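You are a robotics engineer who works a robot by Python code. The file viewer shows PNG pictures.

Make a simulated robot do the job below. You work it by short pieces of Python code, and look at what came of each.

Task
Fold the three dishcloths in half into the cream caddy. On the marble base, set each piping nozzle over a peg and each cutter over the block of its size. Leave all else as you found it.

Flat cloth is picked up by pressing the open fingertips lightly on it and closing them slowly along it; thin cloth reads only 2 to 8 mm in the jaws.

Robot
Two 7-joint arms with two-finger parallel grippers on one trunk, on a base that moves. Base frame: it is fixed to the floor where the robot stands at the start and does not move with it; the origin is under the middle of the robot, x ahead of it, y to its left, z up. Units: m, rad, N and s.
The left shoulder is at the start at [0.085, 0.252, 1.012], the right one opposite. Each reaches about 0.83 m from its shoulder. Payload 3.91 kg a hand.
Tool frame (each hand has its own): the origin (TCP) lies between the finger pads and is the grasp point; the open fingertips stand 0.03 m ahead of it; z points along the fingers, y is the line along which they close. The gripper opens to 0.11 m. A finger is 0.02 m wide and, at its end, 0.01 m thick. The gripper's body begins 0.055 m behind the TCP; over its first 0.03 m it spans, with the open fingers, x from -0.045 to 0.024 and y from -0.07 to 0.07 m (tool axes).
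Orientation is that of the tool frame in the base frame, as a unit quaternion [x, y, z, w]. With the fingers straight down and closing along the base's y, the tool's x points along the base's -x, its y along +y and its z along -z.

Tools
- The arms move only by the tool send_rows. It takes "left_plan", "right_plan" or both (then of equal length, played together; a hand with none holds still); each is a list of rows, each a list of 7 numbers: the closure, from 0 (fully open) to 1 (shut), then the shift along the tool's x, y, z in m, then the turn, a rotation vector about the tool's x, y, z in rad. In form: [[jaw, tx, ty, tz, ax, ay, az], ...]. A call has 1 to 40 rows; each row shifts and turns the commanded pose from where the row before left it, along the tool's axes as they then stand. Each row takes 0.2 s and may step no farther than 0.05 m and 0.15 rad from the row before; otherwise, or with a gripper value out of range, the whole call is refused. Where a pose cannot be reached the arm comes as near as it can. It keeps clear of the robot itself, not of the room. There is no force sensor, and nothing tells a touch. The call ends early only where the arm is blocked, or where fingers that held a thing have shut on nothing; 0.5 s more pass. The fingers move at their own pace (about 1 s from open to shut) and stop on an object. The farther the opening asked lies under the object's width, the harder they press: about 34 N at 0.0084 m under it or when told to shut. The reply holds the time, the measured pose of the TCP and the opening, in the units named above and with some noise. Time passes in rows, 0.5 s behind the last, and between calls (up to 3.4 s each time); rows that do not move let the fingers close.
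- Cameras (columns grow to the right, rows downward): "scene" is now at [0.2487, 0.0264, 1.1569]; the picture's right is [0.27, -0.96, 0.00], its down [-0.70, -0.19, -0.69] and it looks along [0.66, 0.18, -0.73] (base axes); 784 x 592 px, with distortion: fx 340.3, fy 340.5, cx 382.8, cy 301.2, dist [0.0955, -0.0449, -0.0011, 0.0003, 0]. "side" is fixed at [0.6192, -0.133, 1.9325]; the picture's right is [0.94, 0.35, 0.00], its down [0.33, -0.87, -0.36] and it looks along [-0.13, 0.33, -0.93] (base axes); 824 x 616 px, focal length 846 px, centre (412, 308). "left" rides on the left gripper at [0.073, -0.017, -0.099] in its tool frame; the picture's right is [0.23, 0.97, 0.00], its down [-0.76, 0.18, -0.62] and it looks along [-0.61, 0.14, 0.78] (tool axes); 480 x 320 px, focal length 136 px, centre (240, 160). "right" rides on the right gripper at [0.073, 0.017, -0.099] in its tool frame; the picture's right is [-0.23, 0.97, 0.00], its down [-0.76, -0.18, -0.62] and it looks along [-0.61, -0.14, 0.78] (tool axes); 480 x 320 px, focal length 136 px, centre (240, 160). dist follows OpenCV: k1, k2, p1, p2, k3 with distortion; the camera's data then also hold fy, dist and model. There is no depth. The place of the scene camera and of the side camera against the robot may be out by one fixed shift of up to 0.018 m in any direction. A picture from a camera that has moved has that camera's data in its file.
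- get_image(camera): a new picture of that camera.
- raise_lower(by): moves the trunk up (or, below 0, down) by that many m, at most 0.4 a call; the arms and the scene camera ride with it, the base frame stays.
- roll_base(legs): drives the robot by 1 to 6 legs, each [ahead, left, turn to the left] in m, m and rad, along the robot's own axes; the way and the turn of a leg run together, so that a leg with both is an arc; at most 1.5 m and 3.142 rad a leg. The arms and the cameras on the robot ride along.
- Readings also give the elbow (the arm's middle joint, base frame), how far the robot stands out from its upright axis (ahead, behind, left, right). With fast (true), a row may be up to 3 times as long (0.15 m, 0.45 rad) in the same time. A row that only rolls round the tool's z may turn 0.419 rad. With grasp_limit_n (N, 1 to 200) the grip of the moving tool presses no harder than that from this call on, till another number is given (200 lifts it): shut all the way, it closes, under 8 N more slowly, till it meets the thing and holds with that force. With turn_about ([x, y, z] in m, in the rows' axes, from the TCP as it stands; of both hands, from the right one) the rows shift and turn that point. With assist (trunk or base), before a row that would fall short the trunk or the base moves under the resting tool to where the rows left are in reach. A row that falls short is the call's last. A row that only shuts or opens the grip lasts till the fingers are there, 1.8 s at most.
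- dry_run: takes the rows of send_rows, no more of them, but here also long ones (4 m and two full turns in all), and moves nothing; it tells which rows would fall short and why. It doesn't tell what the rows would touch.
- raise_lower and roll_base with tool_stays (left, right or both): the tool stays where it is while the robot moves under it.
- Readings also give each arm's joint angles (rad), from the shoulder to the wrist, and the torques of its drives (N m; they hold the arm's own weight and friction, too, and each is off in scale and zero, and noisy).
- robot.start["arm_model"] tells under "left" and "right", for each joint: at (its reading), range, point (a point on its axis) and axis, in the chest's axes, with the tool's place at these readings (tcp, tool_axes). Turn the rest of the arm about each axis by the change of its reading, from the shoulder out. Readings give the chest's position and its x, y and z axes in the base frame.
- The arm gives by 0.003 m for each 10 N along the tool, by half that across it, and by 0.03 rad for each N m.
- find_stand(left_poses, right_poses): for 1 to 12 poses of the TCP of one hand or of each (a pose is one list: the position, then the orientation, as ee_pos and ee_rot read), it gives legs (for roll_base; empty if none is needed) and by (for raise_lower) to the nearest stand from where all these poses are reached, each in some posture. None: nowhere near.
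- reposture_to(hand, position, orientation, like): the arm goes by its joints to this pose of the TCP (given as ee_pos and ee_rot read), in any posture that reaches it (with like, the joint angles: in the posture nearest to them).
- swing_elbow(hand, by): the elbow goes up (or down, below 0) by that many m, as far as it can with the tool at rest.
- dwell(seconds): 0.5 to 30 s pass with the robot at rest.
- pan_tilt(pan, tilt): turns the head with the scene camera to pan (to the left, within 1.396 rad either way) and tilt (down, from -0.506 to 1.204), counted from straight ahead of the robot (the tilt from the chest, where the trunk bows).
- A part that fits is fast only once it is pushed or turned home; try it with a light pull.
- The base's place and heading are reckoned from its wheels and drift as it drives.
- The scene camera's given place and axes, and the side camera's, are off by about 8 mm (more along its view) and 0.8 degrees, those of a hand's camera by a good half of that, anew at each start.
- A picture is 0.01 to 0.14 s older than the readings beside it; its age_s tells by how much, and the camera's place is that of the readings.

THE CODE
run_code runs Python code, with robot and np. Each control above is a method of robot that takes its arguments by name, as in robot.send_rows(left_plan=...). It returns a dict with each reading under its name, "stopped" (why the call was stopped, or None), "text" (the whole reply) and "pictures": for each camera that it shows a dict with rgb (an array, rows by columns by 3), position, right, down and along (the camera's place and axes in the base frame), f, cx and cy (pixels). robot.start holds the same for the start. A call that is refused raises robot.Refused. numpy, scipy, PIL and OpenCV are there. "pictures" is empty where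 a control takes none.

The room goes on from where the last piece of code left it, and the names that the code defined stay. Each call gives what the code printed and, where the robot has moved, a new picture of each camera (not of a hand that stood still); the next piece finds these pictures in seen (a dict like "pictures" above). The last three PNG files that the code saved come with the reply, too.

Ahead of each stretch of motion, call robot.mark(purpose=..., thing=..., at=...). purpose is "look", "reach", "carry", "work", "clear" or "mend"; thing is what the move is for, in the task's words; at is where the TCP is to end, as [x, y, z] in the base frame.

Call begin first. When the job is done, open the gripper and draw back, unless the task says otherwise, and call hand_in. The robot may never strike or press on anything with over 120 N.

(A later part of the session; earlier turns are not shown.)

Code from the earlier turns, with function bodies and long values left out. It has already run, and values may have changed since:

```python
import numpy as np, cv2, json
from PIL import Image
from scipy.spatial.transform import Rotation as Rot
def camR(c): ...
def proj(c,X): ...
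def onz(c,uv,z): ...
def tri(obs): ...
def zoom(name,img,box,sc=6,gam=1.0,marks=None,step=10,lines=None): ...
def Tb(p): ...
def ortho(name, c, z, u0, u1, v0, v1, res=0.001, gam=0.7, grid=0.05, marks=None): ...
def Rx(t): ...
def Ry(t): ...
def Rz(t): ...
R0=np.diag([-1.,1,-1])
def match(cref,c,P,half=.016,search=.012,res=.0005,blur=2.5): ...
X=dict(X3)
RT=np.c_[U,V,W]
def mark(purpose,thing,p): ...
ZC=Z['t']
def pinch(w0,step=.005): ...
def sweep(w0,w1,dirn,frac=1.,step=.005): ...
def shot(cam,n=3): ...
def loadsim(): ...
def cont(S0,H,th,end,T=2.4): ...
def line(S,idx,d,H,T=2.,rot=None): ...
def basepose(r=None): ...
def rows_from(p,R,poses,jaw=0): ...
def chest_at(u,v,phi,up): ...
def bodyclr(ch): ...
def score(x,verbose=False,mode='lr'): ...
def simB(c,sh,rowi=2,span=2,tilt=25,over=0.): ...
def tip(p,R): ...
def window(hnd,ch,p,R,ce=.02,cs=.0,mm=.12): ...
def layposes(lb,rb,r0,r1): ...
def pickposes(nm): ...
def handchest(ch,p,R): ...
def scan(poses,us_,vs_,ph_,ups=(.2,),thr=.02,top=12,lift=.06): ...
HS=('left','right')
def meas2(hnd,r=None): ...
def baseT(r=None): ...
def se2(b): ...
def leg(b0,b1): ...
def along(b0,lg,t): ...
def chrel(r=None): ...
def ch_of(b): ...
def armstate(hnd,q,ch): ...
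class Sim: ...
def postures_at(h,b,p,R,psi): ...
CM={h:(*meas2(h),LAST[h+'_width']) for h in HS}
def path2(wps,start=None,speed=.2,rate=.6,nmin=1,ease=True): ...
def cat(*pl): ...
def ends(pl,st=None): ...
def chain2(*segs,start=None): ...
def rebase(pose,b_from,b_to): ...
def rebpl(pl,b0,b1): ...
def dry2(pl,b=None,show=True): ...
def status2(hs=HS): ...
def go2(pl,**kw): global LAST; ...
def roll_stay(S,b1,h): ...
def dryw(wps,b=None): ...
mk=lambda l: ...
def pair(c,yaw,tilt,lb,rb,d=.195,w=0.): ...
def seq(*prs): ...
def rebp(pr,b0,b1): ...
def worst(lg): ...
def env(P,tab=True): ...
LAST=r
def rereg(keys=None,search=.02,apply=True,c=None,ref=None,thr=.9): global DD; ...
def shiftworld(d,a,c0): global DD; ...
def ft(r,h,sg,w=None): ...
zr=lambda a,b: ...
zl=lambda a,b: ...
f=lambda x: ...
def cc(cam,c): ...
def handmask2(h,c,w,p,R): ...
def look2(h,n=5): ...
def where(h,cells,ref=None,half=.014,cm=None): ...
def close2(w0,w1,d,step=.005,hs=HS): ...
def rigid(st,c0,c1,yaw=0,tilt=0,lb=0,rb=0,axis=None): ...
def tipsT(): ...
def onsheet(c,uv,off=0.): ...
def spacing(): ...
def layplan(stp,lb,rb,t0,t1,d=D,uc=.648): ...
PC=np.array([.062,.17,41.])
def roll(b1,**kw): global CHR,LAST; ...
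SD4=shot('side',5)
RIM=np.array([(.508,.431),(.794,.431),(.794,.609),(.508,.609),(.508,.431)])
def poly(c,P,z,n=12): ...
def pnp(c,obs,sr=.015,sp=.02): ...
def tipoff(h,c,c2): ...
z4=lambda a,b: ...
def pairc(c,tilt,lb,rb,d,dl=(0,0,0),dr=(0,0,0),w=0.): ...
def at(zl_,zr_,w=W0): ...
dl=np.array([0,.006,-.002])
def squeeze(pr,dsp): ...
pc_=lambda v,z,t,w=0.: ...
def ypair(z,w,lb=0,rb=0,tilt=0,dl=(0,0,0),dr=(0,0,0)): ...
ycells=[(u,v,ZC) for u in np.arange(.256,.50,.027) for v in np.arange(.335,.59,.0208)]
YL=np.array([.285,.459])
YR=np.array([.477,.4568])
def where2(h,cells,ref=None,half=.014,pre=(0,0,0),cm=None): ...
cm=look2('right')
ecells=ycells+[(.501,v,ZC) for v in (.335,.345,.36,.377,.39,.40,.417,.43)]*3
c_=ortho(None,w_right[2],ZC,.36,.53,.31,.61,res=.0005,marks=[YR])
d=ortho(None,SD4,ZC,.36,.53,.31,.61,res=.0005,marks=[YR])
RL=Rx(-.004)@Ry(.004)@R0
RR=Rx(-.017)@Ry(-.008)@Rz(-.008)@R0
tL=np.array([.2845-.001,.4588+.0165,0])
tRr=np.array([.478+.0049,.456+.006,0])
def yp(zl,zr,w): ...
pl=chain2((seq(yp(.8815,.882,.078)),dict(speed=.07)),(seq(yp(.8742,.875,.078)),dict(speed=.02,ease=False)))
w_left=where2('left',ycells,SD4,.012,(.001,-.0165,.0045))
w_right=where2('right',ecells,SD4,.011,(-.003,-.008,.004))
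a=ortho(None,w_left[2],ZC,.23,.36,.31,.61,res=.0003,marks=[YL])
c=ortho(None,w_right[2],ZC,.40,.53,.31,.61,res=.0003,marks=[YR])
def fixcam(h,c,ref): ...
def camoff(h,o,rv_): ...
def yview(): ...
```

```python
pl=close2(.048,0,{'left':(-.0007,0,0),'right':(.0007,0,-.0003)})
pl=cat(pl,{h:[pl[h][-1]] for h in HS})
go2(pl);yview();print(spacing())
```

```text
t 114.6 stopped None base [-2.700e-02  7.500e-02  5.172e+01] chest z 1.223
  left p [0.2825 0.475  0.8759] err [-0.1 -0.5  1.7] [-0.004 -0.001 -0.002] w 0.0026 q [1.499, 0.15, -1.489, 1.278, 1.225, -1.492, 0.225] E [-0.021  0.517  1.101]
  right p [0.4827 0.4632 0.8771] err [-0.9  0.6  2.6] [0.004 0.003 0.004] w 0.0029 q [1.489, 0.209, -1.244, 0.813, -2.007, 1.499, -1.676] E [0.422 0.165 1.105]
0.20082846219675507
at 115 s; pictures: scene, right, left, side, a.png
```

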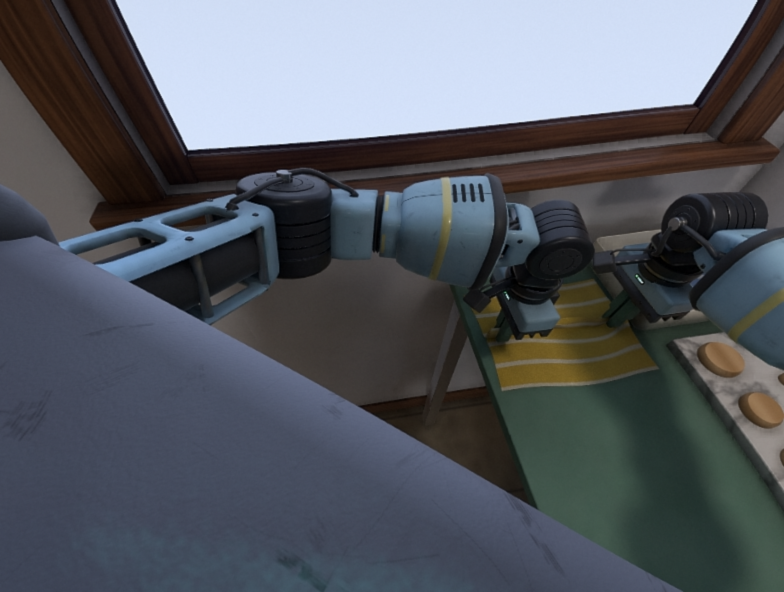

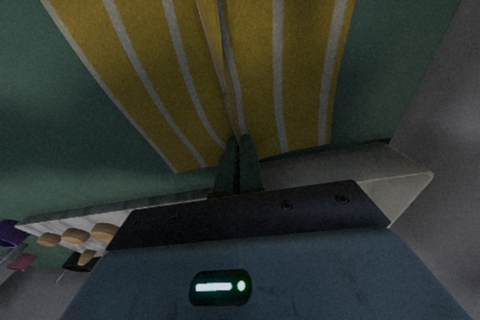

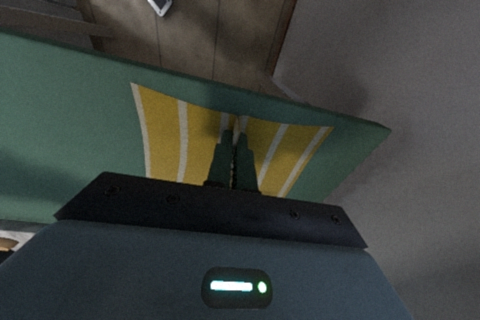

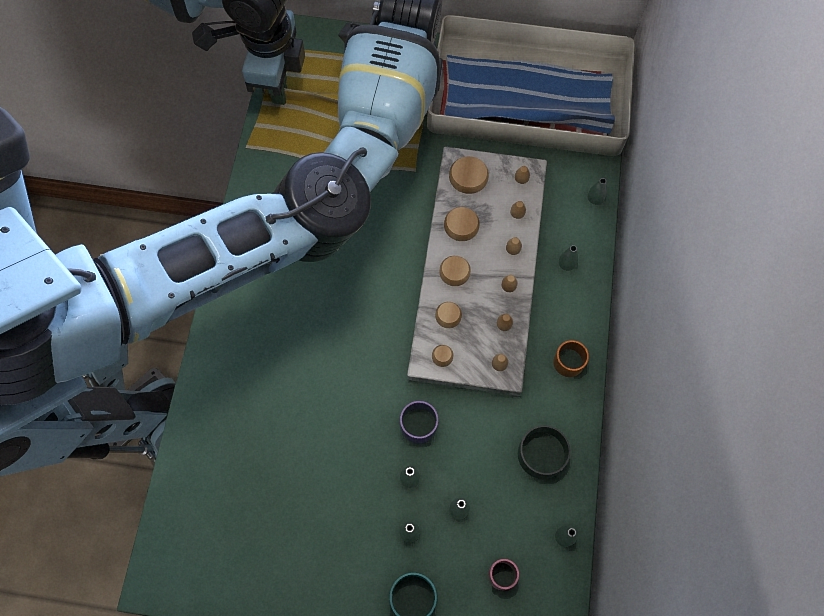

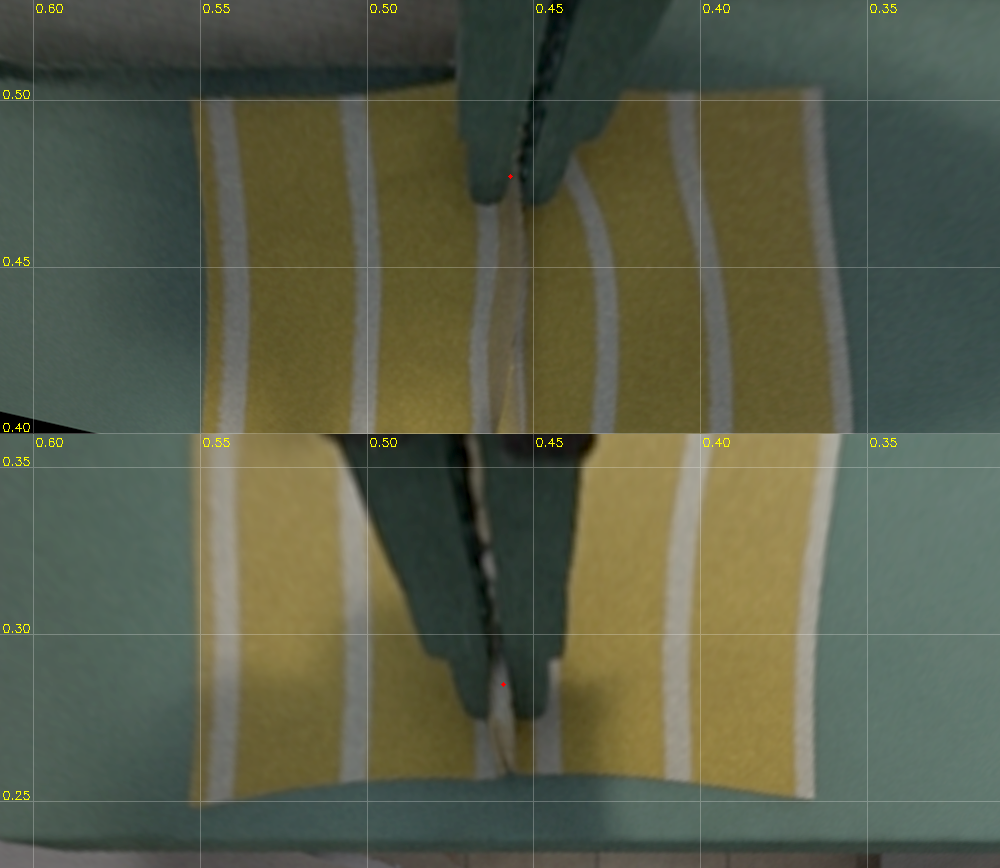

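```python
G0={h:(CM[h][0]+[0,0,.002],CM[h][1],0.) for h in HS}
tp={h:G0[h][0]+.03*G0[h][1][:,2] for h in HS};c0=(tp['left']+tp['right'])/2;print(tp,c0,np.linalg.norm(tp['left']-tp['right']))
dd=.190
A1=squeeze(rigid(G0,c0,c0+[-.002,0,.03],lb=1,rb=1),.002);A2=squeeze(rigid(G0,c0,c0+[.0,0.004,.11],tilt=8,lb=6,rb=8),.004);A3=squeeze(rigid(G0,c0,c0+[.03,0.02,.175],tilt=20,yaw=4,lb=10,rb=14),.006)
for cv in (.53,.50):
    carry=rebp(pairc((.635,cv,1.04),36,12,20,dd,dl),PC,baseT())
    print({h:(carry[h][0]+.03*carry[h][1][:,2]).round(3) for h in HS})
    plA=path2(seq(A1,A2,A3),speed=.11);plB=path2(seq(carry),start=ends(plA),speed=.16,rate=.5)
    S=Sim().rows(plA,'lift').rows(plB,'carry').roll(PC)
```

```text
{'left': array([0.2825, 0.4753, 0.8462]), 'right': array([0.4839, 0.462 , 0.8465])} [0.3832  0.46865 0.84635] 0.20183889615235218
{'left': array([0.375, 0.524, 1.038]), 'right': array([0.562, 0.553, 1.04 ])}
lift: gap 0.026 body 0.101 err 0.000
   l arm 0.051 hand 0.076 chest 0.034 lim 0.33(j6) minz 0.885 | p [0.31  0.478 1.049] E [-0.01  0.53  1.19] q [ 1.78  0.14 -1.45  1.54  1.1  -1.68  0.49]
   r arm 0.098 hand 0.087 chest 0.043 lim 0.39(j6) minz 0.886 | p [0.504 0.48  1.049] E [0.48 0.12 1.16] q [ 1.65  0.43 -1.19  1.34 -2.14  1.52 -1.45]
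carry: gap 0.016 body 0.101 err 0.000
   l arm 0.069 hand 0.116 chest 0.004 lim 0.29(j2) minz 1.051 | p [0.372 0.505 1.062] E [0.06 0.48 1.22] q [ 1.86 -0.11 -1.58  1.17  0.93 -1.69  0.46]
   r arm 0.180 hand 0.095 chest 0.066 lim 0.54(j6) minz 1.051 | p [0.555 0.535 1.063] E [0.47 0.12 1.15] q [ 1.61  0.42 -1.11  1.16 -2.18  1.12 -1.64]
roll: gap 0.016 body 0.031 err 0.000
   l arm 0.046 hand 0.110 chest 0.004 lim 0.29(j2) minz 1.062 | p [0.534 0.519 1.062] E [0.22 0.55 1.22] q [ 1.86 -0.11 -1.58  1.17  0.93 -1.69  0.46]
   r arm 0.103 hand 0.064 chest 0.066 lim 0.69(j5) minz 1.063 | p [0.72  0.513 1.063] E [0.56 0.12 1.15] q [ 1.61  0.42 -1.11  1.16 -2.18  1.12 -1.64]
{'left': array([0.38 , 0.494, 1.038]), 'right': array([0.568, 0.524, 1.04 ])}
lift: gap 0.026 body 0.101 err 0.000
   l arm 0.051 hand 0.076 chest 0.034 lim 0.33(j6) minz 0.885 | p [0.31  0.478 1.049] E [-0.01  0.53  1.19] q [ 1.78  0.14 -1.45  1.54  1.1  -1.68  0.49]
   r arm 0.098 hand 0.087 chest 0.043 lim 0.39(j6) minz 0.886 | p [0.504 0.48  1.049] E [0.48 0.12 1.16] q [ 1.65  0.43 -1.19  1.34 -2.14  1.52 -1.45]
carry: gap 0.016 body 0.101 err 0.000
   l arm 0.070 hand 0.120 chest -0.002 lim 0.24(j2) minz 1.051 | p [0.377 0.476 1.062] E [0.07 0.46 1.22] q [ 1.86 -0.16 -1.59  1.17  0.94 -1.72  0.5 ]
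   r arm 0.185 hand 0.112 chest 0.069 lim 0.54(j6) minz 1.051 | p [0.561 0.505 1.063] E [0.49 0.09 1.15] q [ 1.58  0.52 -1.1   1.29 -2.17  1.15 -1.61]
roll: gap 0.016 body 0.031 err 0.000
   l arm 0.062 hand 0.134 chest -0.002 lim 0.24(j2) minz 1.062 | p [0.534 0.489 1.062] E [0.23 0.53 1.22] q [ 1.86 -0.16 -1.59  1.17  0.94 -1.72  0.5 ]
   r arm 0.103 hand 0.064 chest 0.077 lim 0.69(j5) minz 1.063 | p [0.72  0.483 1.063] E [0.57 0.09 1.15] q [ 1.58  0.52 -1.1   1.29 -2.17  1.15 -1.61]
at 115 s; pictures: none, as the robot has not moved
```

```python
LB=14
A2=squeeze(rigid(G0,c0,c0+[-.003,0.003,.11],tilt=8,lb=6,rb=7),.004);A3=squeeze(rigid(G0,c0,c0+[.008,0.012,.178],tilt=20,yaw=3,lb=11,rb=14),.006)
carry=rebp(pairc((.635,.52,1.045),36,LB,20,dd,dl),PC,baseT())
plA=path2(seq(A1,A2,A3),speed=.11);plB=path2(seq(carry),start=ends(plA),speed=.16,rate=.5)
S=Sim().rows(plA,'lift').rows(plB,'carry').roll(PC);dry2(cat(plA,plB))
mark('work','yellow dishcloth',A3['right'][0]);go2(plA);print(spacing())
```

```text
lift: gap 0.028 body 0.101 err 0.000
   l arm 0.048 hand 0.076 chest 0.036 lim 0.31(j6) minz 0.885 | p [0.288 0.472 1.052] E [-0.02  0.54  1.19] q [ 1.78  0.21 -1.44  1.67  1.1  -1.69  0.52]
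   r arm 0.098 hand 0.087 chest 0.043 lim 0.39(j6) minz 0.885 | p [0.481 0.47  1.052] E [0.48 0.11 1.16] q [ 1.64  0.45 -1.19  1.44 -2.15  1.56 -1.36]
carry: gap 0.020 body 0.101 err 0.000
   l arm 0.057 hand 0.123 chest 0.005 lim 0.30(j6) minz 1.054 | p [0.373 0.496 1.067] E [0.05 0.48 1.22] q [ 1.86 -0.1  -1.58  1.22  0.92 -1.69  0.49]
   r arm 0.190 hand 0.103 chest 0.069 lim 0.50(j6) minz 1.054 | p [0.557 0.525 1.068] E [0.48 0.11 1.15] q [ 1.61  0.46 -1.1   1.21 -2.17  1.14 -1.63]
roll: gap 0.020 body 0.031 err 0.000
   l arm 0.044 hand 0.119 chest 0.005 lim 0.30(j2) minz 1.067 | p [0.533 0.509 1.067] E [0.22 0.55 1.22] q [ 1.86 -0.1  -1.58  1.22  0.92 -1.69  0.49]
   r arm 0.103 hand 0.064 chest 0.070 lim 0.69(j5) minz 1.068 | p [0.72  0.503 1.068] E [0.57 0.11 1.15] q [ 1.61  0.46 -1.1   1.21 -2.17  1.14 -1.63]
15 rows: every row is in reach
t 117.1 stopped None base [-2.700e-02  7.500e-02  5.172e+01] chest z 1.2232
  left p [0.2869 0.4722 1.0527] err [-0.7  0.1  0.8] [0.    0.005 0.002] w 0.0024 q [1.785, 0.208, -1.445, 1.669, 1.114, -1.691, 0.525] E [-0.024  0.544  1.195]
  right p [0.4811 0.4698 1.0534] err [-0.4 -0.1  1.4] [ 0.002  0.    -0.004] w 0.0029 q [1.632, 0.445, -1.178, 1.442, -2.154, 1.569, -1.356] E [0.478 0.113 1.157]
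0.196281583534371
at 117 s; pictures: scene, right, left, side
```

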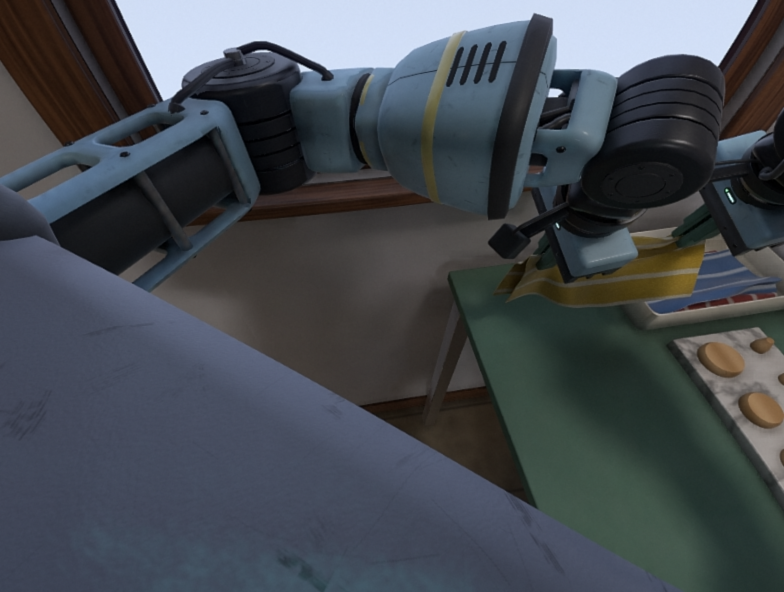

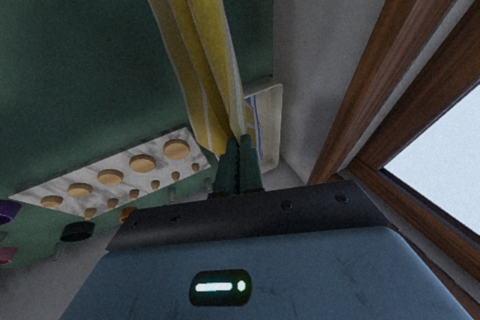

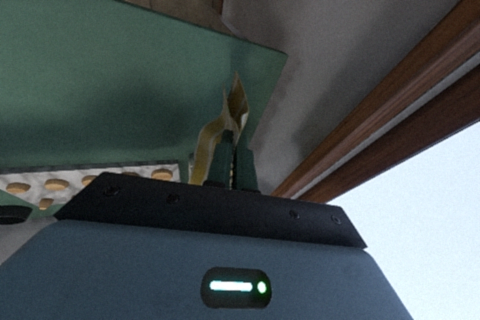

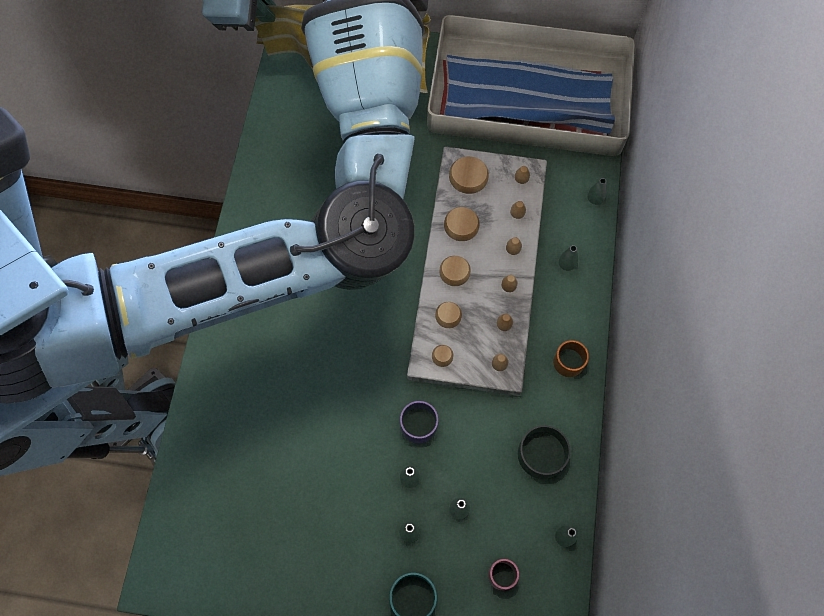

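```python
s=shot('side',5);sc=shot('scene',5);SD6=s
zoom('a.png',s['rgb'],(430,30,640,160),5,.6)
zoom('b.png',sc['rgb'],(660,220,784,330),7,.6)
zoom('c.png',sc['rgb'],(480,200,720,320),4,.6)
```

```text
at 120 s; pictures: a.png, b.png, c.png
```

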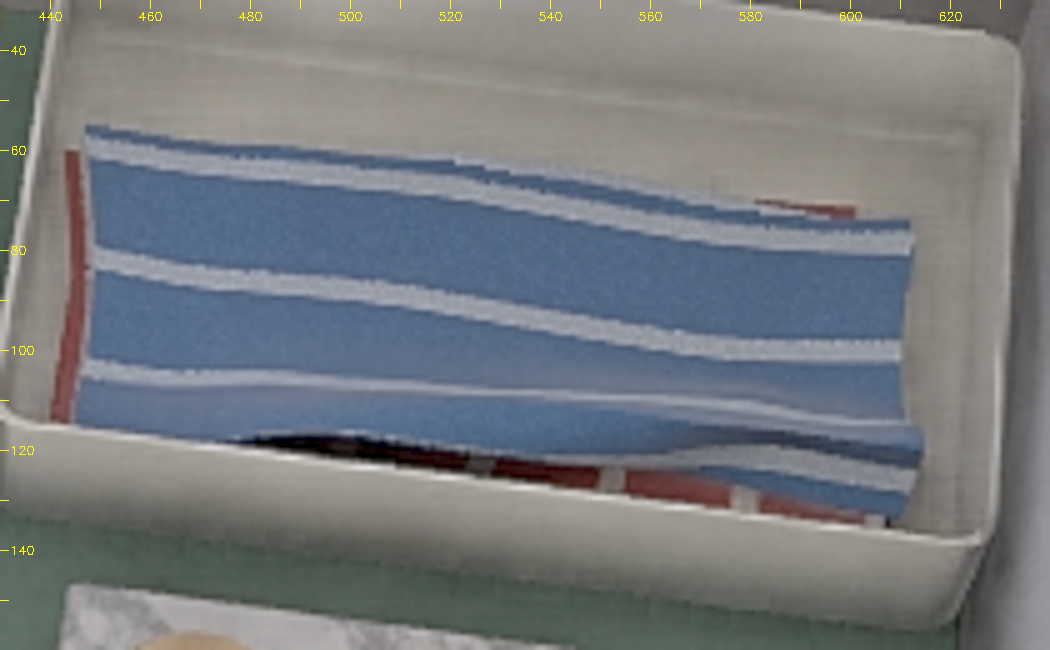

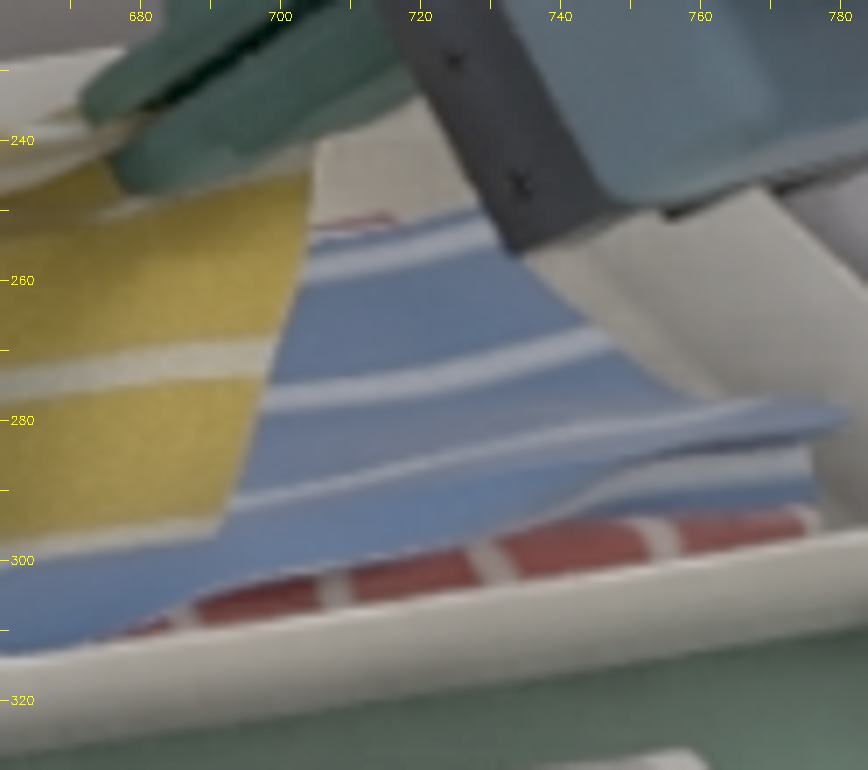

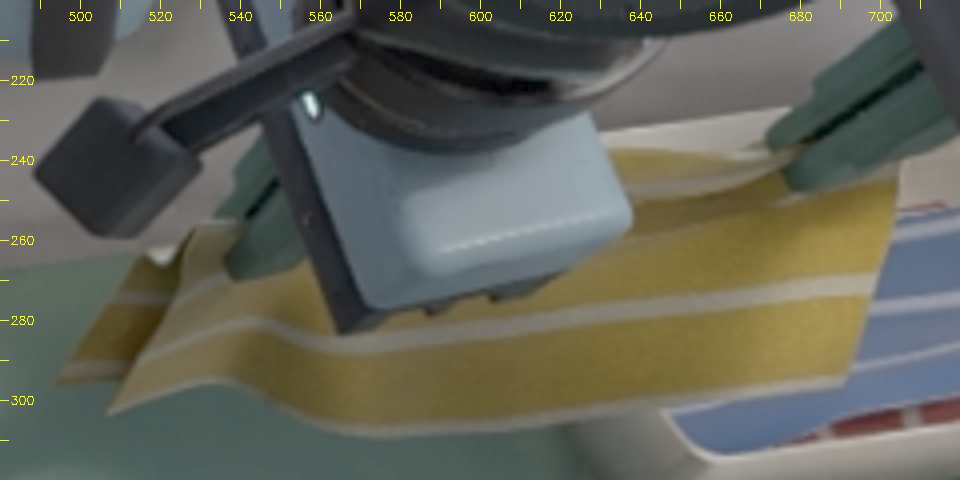

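```python
for nm,ob in (('ridge',[(s,(614.5,118)),(sc,(781,279))]),('stripe2',[(s,(610.5,100)),(sc,(746,268))]),('fold low',[(s,(611,133)),(sc,(776.5,292))]),('stripe3',[(s,(612,115)),(sc,(768,277.5))]),('red corner',[(s,(601,71)),(sc,(715,250.5))]),('dark gap start',[(s,(478,118.5)),(sc,(670,312))])):
    P,e=tri(ob);print(nm,Tb(P).round(4),e)
```

```text
ridge [0.7745 0.4722 0.8898] [array([-0.2,  0.9]), array([-0.1, -0.6])]
stripe2 [0.7714 0.5211 0.8641] [array([-0.1,  0.7]), array([-0.1, -0.5])]
fold low [0.7748 0.46   0.8694] [array([-0.2,  1. ]), array([-0.1, -0.8])]
stripe3 [0.7729 0.4859 0.8776] [array([-0.1,  0.6]), array([-0.1, -0.4])]
red corner [0.7546 0.5744 0.8592] [array([-0.1,  0.7]), array([-0.1, -0.5])]
dark gap start [0.5806 0.4593 0.8597] [array([-0.5,  2.1]), array([-0.1, -1.8])]
at 120 s; pictures: none, as the robot has not moved
```

```python
plB=path2(seq(carry),speed=.16,rate=.5);Sim().rows(plB,'carry').roll(PC)
mark('carry','yellow dishcloth',pairc((.635,.52,1.045),36,LB,20,dd,dl)['right'][0])
go2(plB);roll(PC)
print([k for k in X]);rereg(search=.025,thr=.85,apply=False);print(baseT(),tipsT(),spacing())
```

```text
carry: gap 0.020 body 0.101 err 0.000
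   l arm 0.057 hand 0.123 chest 0.005 lim 0.30(j2) minz 1.054 | p [0.373 0.496 1.067] E [0.05 0.48 1.22] q [ 1.87 -0.1  -1.58  1.22  0.92 -1.69  0.49]
   r arm 0.190 hand 0.103 chest 0.069 lim 0.50(j6) minz 1.054 | p [0.557 0.525 1.068] E [0.48 0.11 1.15] q [ 1.6   0.45 -1.09  1.21 -2.18  1.14 -1.64]
roll: gap 0.020 body 0.031 err 0.000
   l arm 0.044 hand 0.119 chest 0.005 lim 0.30(j2) minz 1.067 | p [0.533 0.509 1.067] E [0.22 0.55 1.22] q [ 1.87 -0.1  -1.58  1.22  0.92 -1.69  0.49]
   r arm 0.103 hand 0.064 chest 0.070 lim 0.69(j5) minz 1.068 | p [0.72  0.503 1.068] E [0.57 0.11 1.15] q [ 1.6   0.45 -1.09  1.21 -2.18  1.14 -1.64]
t 121.5 stopped None base [-2.700e-02  7.500e-02  5.172e+01] chest z 1.2233
  left p [0.3722 0.4952 1.0674] err [-0.3 -0.4  0.9] [ 0.003 -0.002  0.   ] w 0.0026 q [1.862, -0.099, -1.574, 1.22, 0.909, -1.696, 0.487] E [0.055 0.478 1.217]
  right p [0.557  0.5238 1.069 ] err [-0.2 -1.1  1.2] [ 0.    -0.     0.001] w 0.0029 q [1.606, 0.457, -1.101, 1.211, -2.169, 1.143, -1.634] E [0.48  0.108 1.151]
t 123.4 stopped None base [ 0.063  0.168 40.636] chest z 1.2234
  left p [0.5317 0.5047 1.0678] err [0. 0. 0.] [0. 0. 0.] w 0.0026 q [1.862, -0.099, -1.573, 1.222, 0.909, -1.696, 0.489] E [0.217 0.549 1.217]
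  right p [0.7189 0.4975 1.0694] err [0. 0. 0.] [0. 0. 0.] w 0.0029 q [1.606, 0.456, -1.101, 1.21, -2.169, 1.143, -1.635] E [0.564 0.104 1.151]
['b_1', 'b_2', 'b_3', 'b_4', 'b_5', 'c_bk', 'c_or', 'c_pk', 'c_pu', 'c_te', 'm_fl', 'm_fr', 'm_nl', 'm_nr', 'n_1', 'n_2', 'n_3', 'n_4', 'n_5', 'n_6', 'p_1', 'p_2', 'p_3', 'p_4', 'p_5', 'p_6', 't_b1', 't_b2', 't_b3', 't_b4', 't_b5', 't_b6', 't_bfl', 't_bfr', 't_bn3', 't_bn4', 't_bn5', 't_bnr', 't_r1', 't_r2', 't_r3', 't_r4', 't_r5', 't_r6', 't_rfl', 't_rn2', 't_rn3', 't_rn4', 't_rn5', 't_rn6', 't_rnr', 't_y5', 't_y6', 't_yfl', 't_yfr']
n 2 shift mm [0.1 2.4] at [0.61 0.4 ] turn deg 0.40 median res 0.07 ['m_fl', 'm_nl']
[ 0.06306795  0.16835203 40.63636129] {'left': array([0.53905523, 0.52182873, 1.04431564]), 'right': array([0.72921653, 0.51403992, 1.04660394])} 0.19033449359198618
at 123 s; pictures: scene, right, left, side
```

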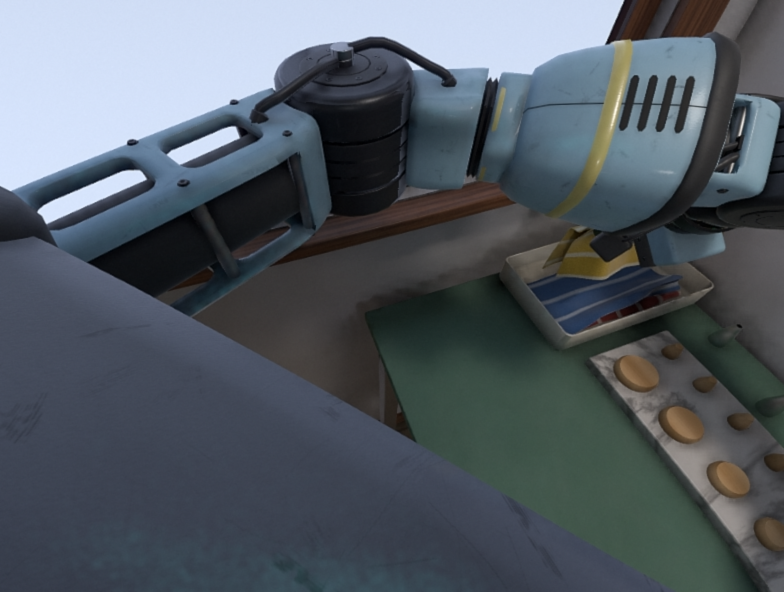

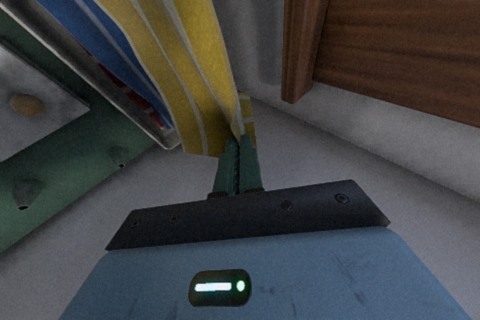

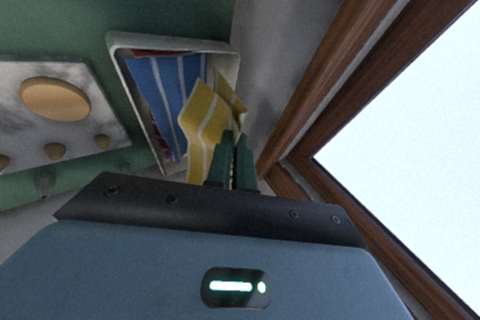

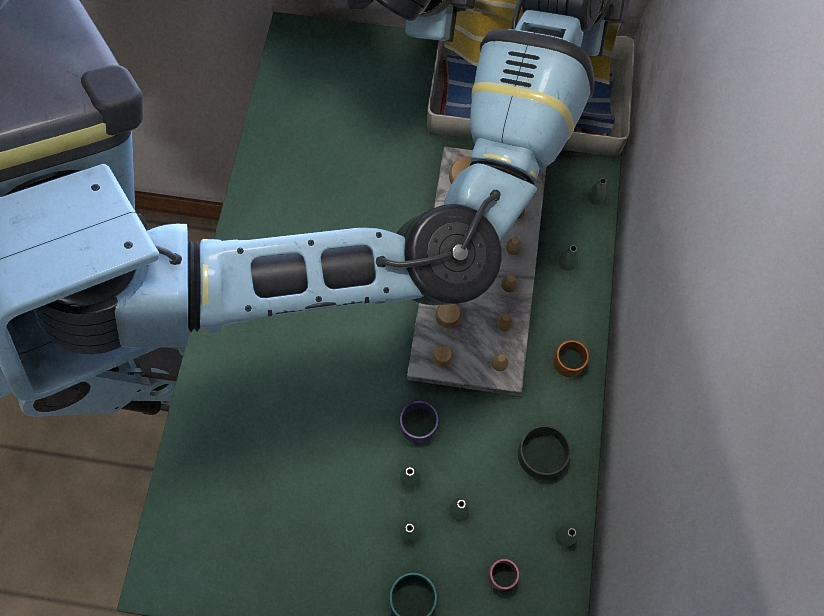

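```python
s=shot('side',5);sc=shot('scene',5);cl=shot('left',5);cr=shot('right',5)
X['k_tab']=onz(s,(274,13.5),.85);print(Tb(X['k_tab']))
for k in ['k_tab','m_fl','m_nl','b_5','b_4','b_3','b_2']:
    print(k,match(SD6,sc,X[k],search=.02,half=.02))
zoom('a.png',sc['rgb'],(490,200,730,360),4,.6)
zoom('b.png',s['rgb'],(410,0,650,150),4,.6)
zoom('c.png',cl['rgb'],(100,20,280,200),5,.6)
```

```text
[0.24121765 0.61183133 0.85      ]
k_tab (array([ 0.01669107, -0.00442697]), np.float32(0.07116484))
m_fl (array([ 7.48279691e-05, -3.20327397e-03]), np.float32(0.96129465))
m_nl (array([-0.00027352, -0.00211341]), np.float32(0.97464585))
b_5 (array([ 5.70080243e-05, -3.69720340e-03]), np.float32(0.4505424))
b_4 (array([-0.00131706, -0.00384794]), np.float32(0.71708626))
b_3 (array([-0.00160127, -0.00432166]), np.float32(0.52993876))
b_2 (None, 0)
at 125 s; pictures: a.png, b.png, c.png
```

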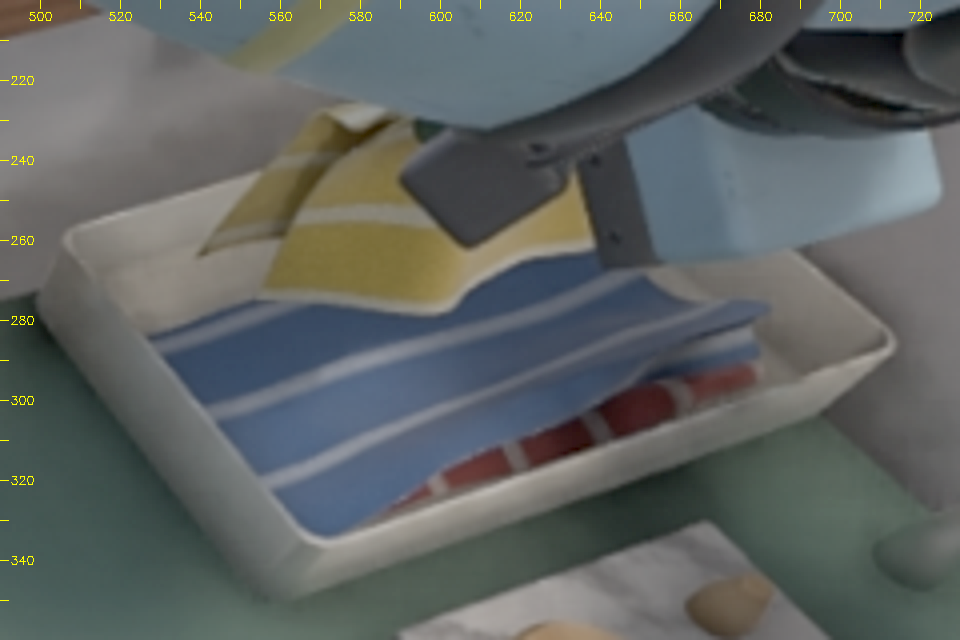

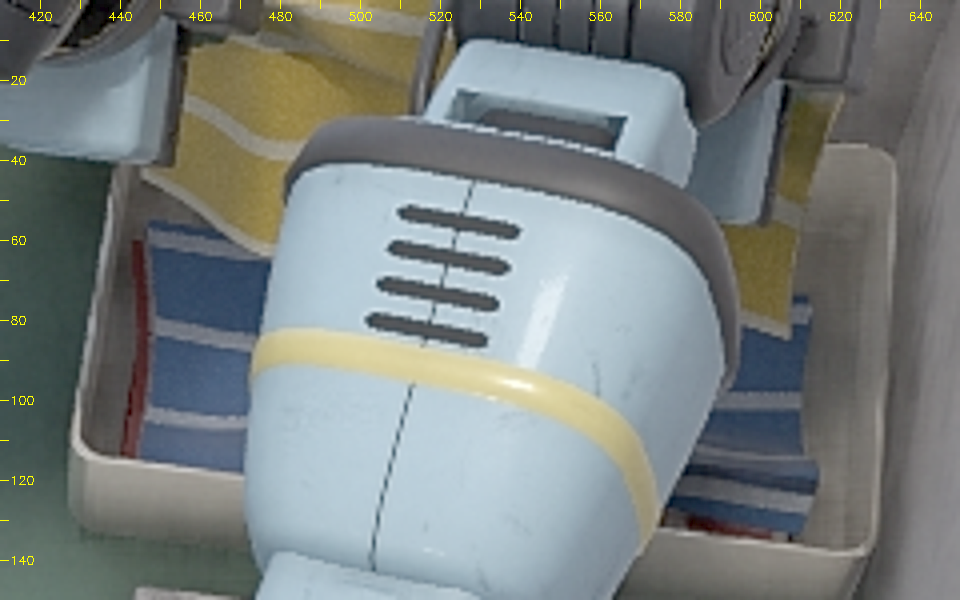

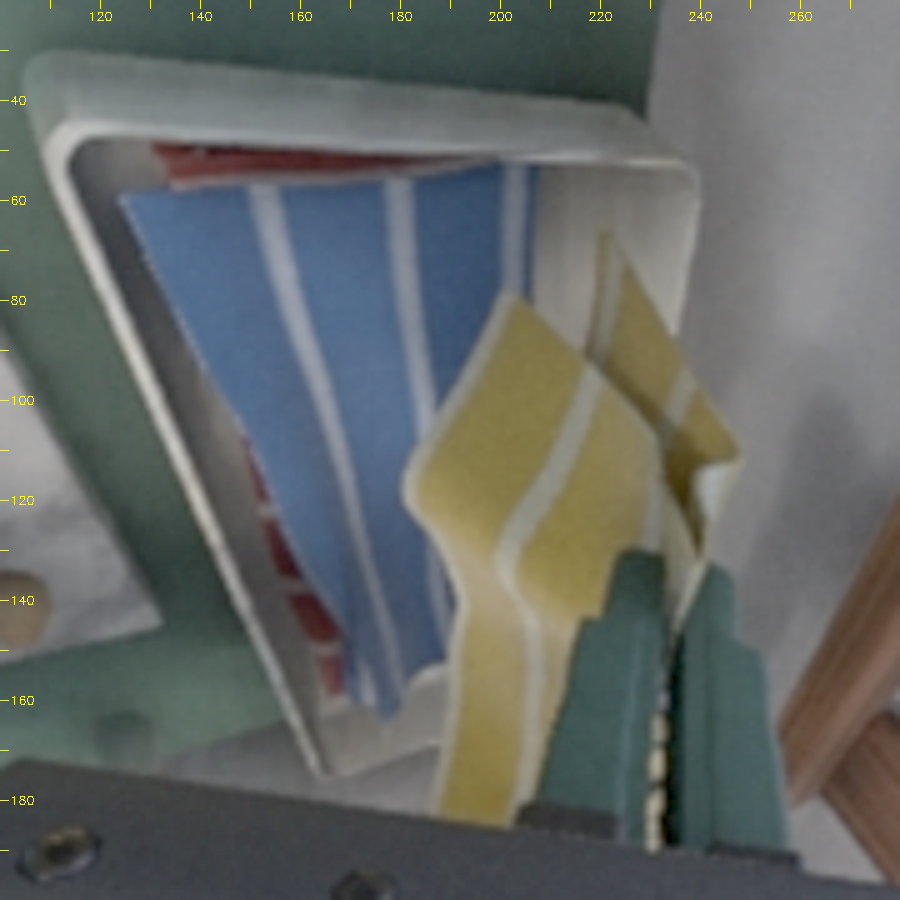

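```python
rereg(search=.025,thr=.85,keys=['m_fl','m_nl'])
sc=shot('scene',5);cl=shot('left',5);cr=shot('right',5)
zoom('a.png',sc['rgb'],(345,290,405,340),10,.6)
zoom('b.png',cr['rgb'],(140,60,290,180),6,.5)
zoom('c.png',sc['rgb'],(490,200,730,360),4,.6,lines=[proj(sc,RIM)] if np.ndim(RIM)==2 else None)
print(np.shape(RIM),Tb(onz(sc,(365,311.5),.85)))
for nm,ob in (('near half near corner',[(sc,(554,274)),(s,(445.5,43.5))]),('nh',[(sc,(554,274)),(cl,(201,78))]),('bulge',[(sc,(599,278.5)),(s,(476,64))]),('far half near corner',[(sc,(540,264)),(cl,(220.5,65.5))]),('near half far corner',[(s,(607.5,85)),(cr,(184,151))])):
    P,e=tri(ob);print(nm,Tb(P).round(4),e)
print(tipsT())
```

```text
n 2 shift mm [-0.1  2.6] at [0.61 0.4 ] turn deg 0.38 median res 0.08 ['m_fl', 'm_nl']
Traceback (most recent call last):
  File "code111", line 5, in <module>
    zoom('c.png',sc['rgb'],(490,200,730,360),4,.6,lines=[proj(sc,RIM)] if np.ndim(RIM)==2 else None)
                                                         ~~~~^^^^^^^^
  File "code2", line 16, in proj
    X=np.atleast_2d(np.array(X,float)); p=(X-c['position'])@camR(c).T
                                           ~^~~~~~~~~~~~~~
ValueError: operands could not be broadcast together with shapes (5,2) (3,)
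at 125 s; pictures: a.png, b.png
```

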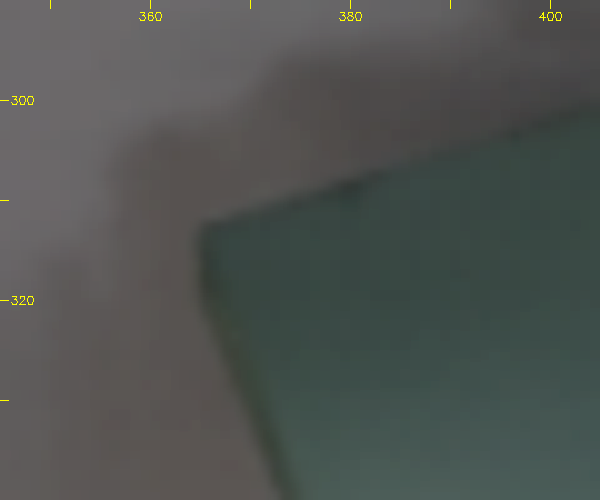

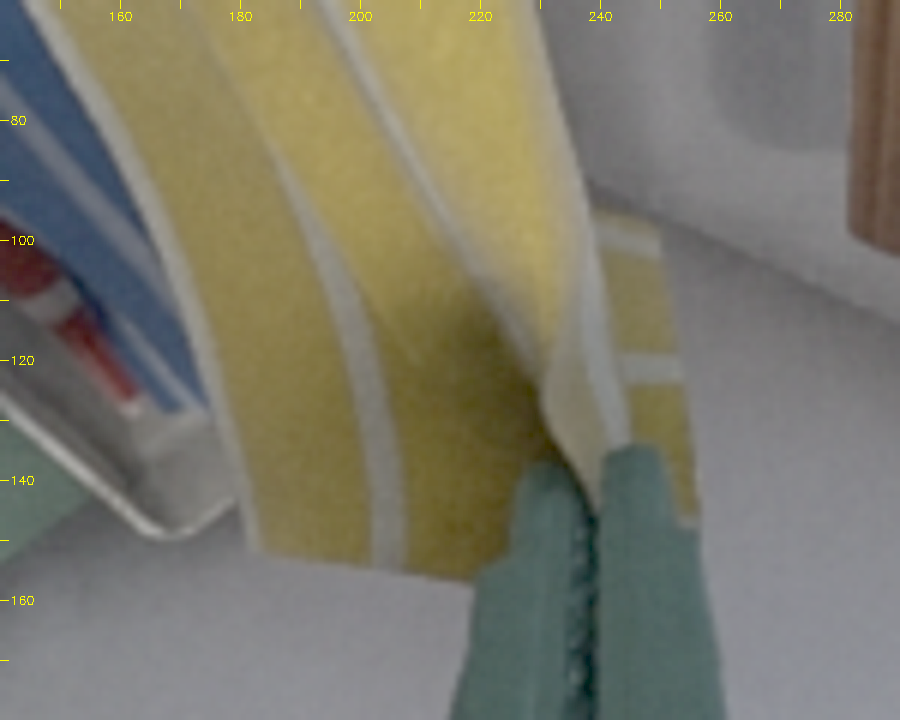

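```python
print(Tb(onz(sc,(365,312.5),.85)))
for nm,ob in (('near half near corner',[(sc,(554,274)),(s,(445.5,43.5))]),('nh',[(sc,(554,274)),(cl,(201,78))]),('bulge',[(sc,(599,278.5)),(s,(476,64))]),('far half near corner',[(sc,(540,264)),(cl,(220.5,65.5))]),('near half far corner',[(s,(607.5,85)),(cr,(181.5,152))])):
    P,e=tri(ob);print(nm,Tb(P).round(4),e)
print(tipsT())
for z in (.94,.95,.96,.97): print('far half far corner',Tb(onz(cr,(249.5,96),z)).round(3))
```

```text
[0.23956077 0.61756515 0.85      ]
near half near corner [0.5211 0.5177 0.9502] [array([0. , 0.3]), array([ 0.1, -0.2])]
nh [0.5229 0.5246 0.948 ] [array([-2.4, -2.3]), array([-3.8,  0.9])]
bulge [0.5677 0.4823 0.9596] [array([-0. ,  0.1]), array([0. , 0.1])]
far half near corner [0.4988 0.5372 0.9693] [array([-1.5, -3.1]), array([-4.8, -0.5])]
near half far corner [0.7458 0.4604 0.9807] [array([ 0.4, -0.3]), array([-0.6, -0.2])]
{'left': array([0.5382047 , 0.52396513, 1.04431564]), 'right': array([0.72841353, 0.51743949, 1.04660394])}
far half far corner [0.773 0.619 0.94 ]
far half far corner [0.764 0.612 0.95 ]
far half far corner [0.756 0.605 0.96 ]
far half far corner [0.748 0.597 0.97 ]
at 125 s; pictures: none, as the robot has not moved
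```

```python
dd=.195;uc=.651
pc_=lambda v,z,t,w=0.:pairc((uc,v,z),t,LB,20,dd,dl,w=w)
p1=path2(seq(pc_(.54,1.025,39)),speed=.07)
Sim().rows(p1,'down');go2(p1);print(spacing())
def yshots():
    global s,sc,cl,cr
    s=shot('side',4);sc=shot('scene',4);cl=shot('left',5);cr=shot('right',5)
    zoom('a.png',s['rgb'],(410,0,650,150),4,.6);zoom('b.png',cr['rgb'],(120,20,300,180),5,.5);zoom('c.png',cl['rgb'],(120,30,280,200),5,.55)
yshots()
```

```text
down: gap 0.021 body 0.031 err 0.000
   l arm 0.048 hand 0.097 chest 0.002 lim 0.27(j2) minz 1.046 | p [0.546 0.528 1.046] E [0.22 0.54 1.21] q [ 1.83 -0.13 -1.63  1.11  0.86 -1.62  0.44]
   r arm 0.085 hand 0.045 chest 0.062 lim 0.69(j5) minz 1.047 | p [0.738 0.522 1.047] E [0.56 0.13 1.14] q [ 1.59  0.39 -1.09  1.04 -2.16  1.01 -1.71]
t 126.3 stopped None base [ 0.065  0.167 41.017] chest z 1.2235
  left p [0.5478 0.5282 1.0446] err [ 1.5  0.5 -1. ] [ 0.     0.001 -0.003] w 0.0026 q [1.831, -0.129, -1.62, 1.108, 0.853, -1.625, 0.436] E [0.221 0.54  1.205]
  right p [0.7387 0.5226 1.0466] err [ 0.4  0.4 -0.3] [ 0.    -0.004  0.002] w 0.0029 q [1.587, 0.387, -1.096, 1.044, -2.166, 1.012, -1.709] E [0.558 0.127 1.144]
0.19402626389081915
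at 127 s; pictures: scene, right, left, side, a.png, b.png, c.png
```

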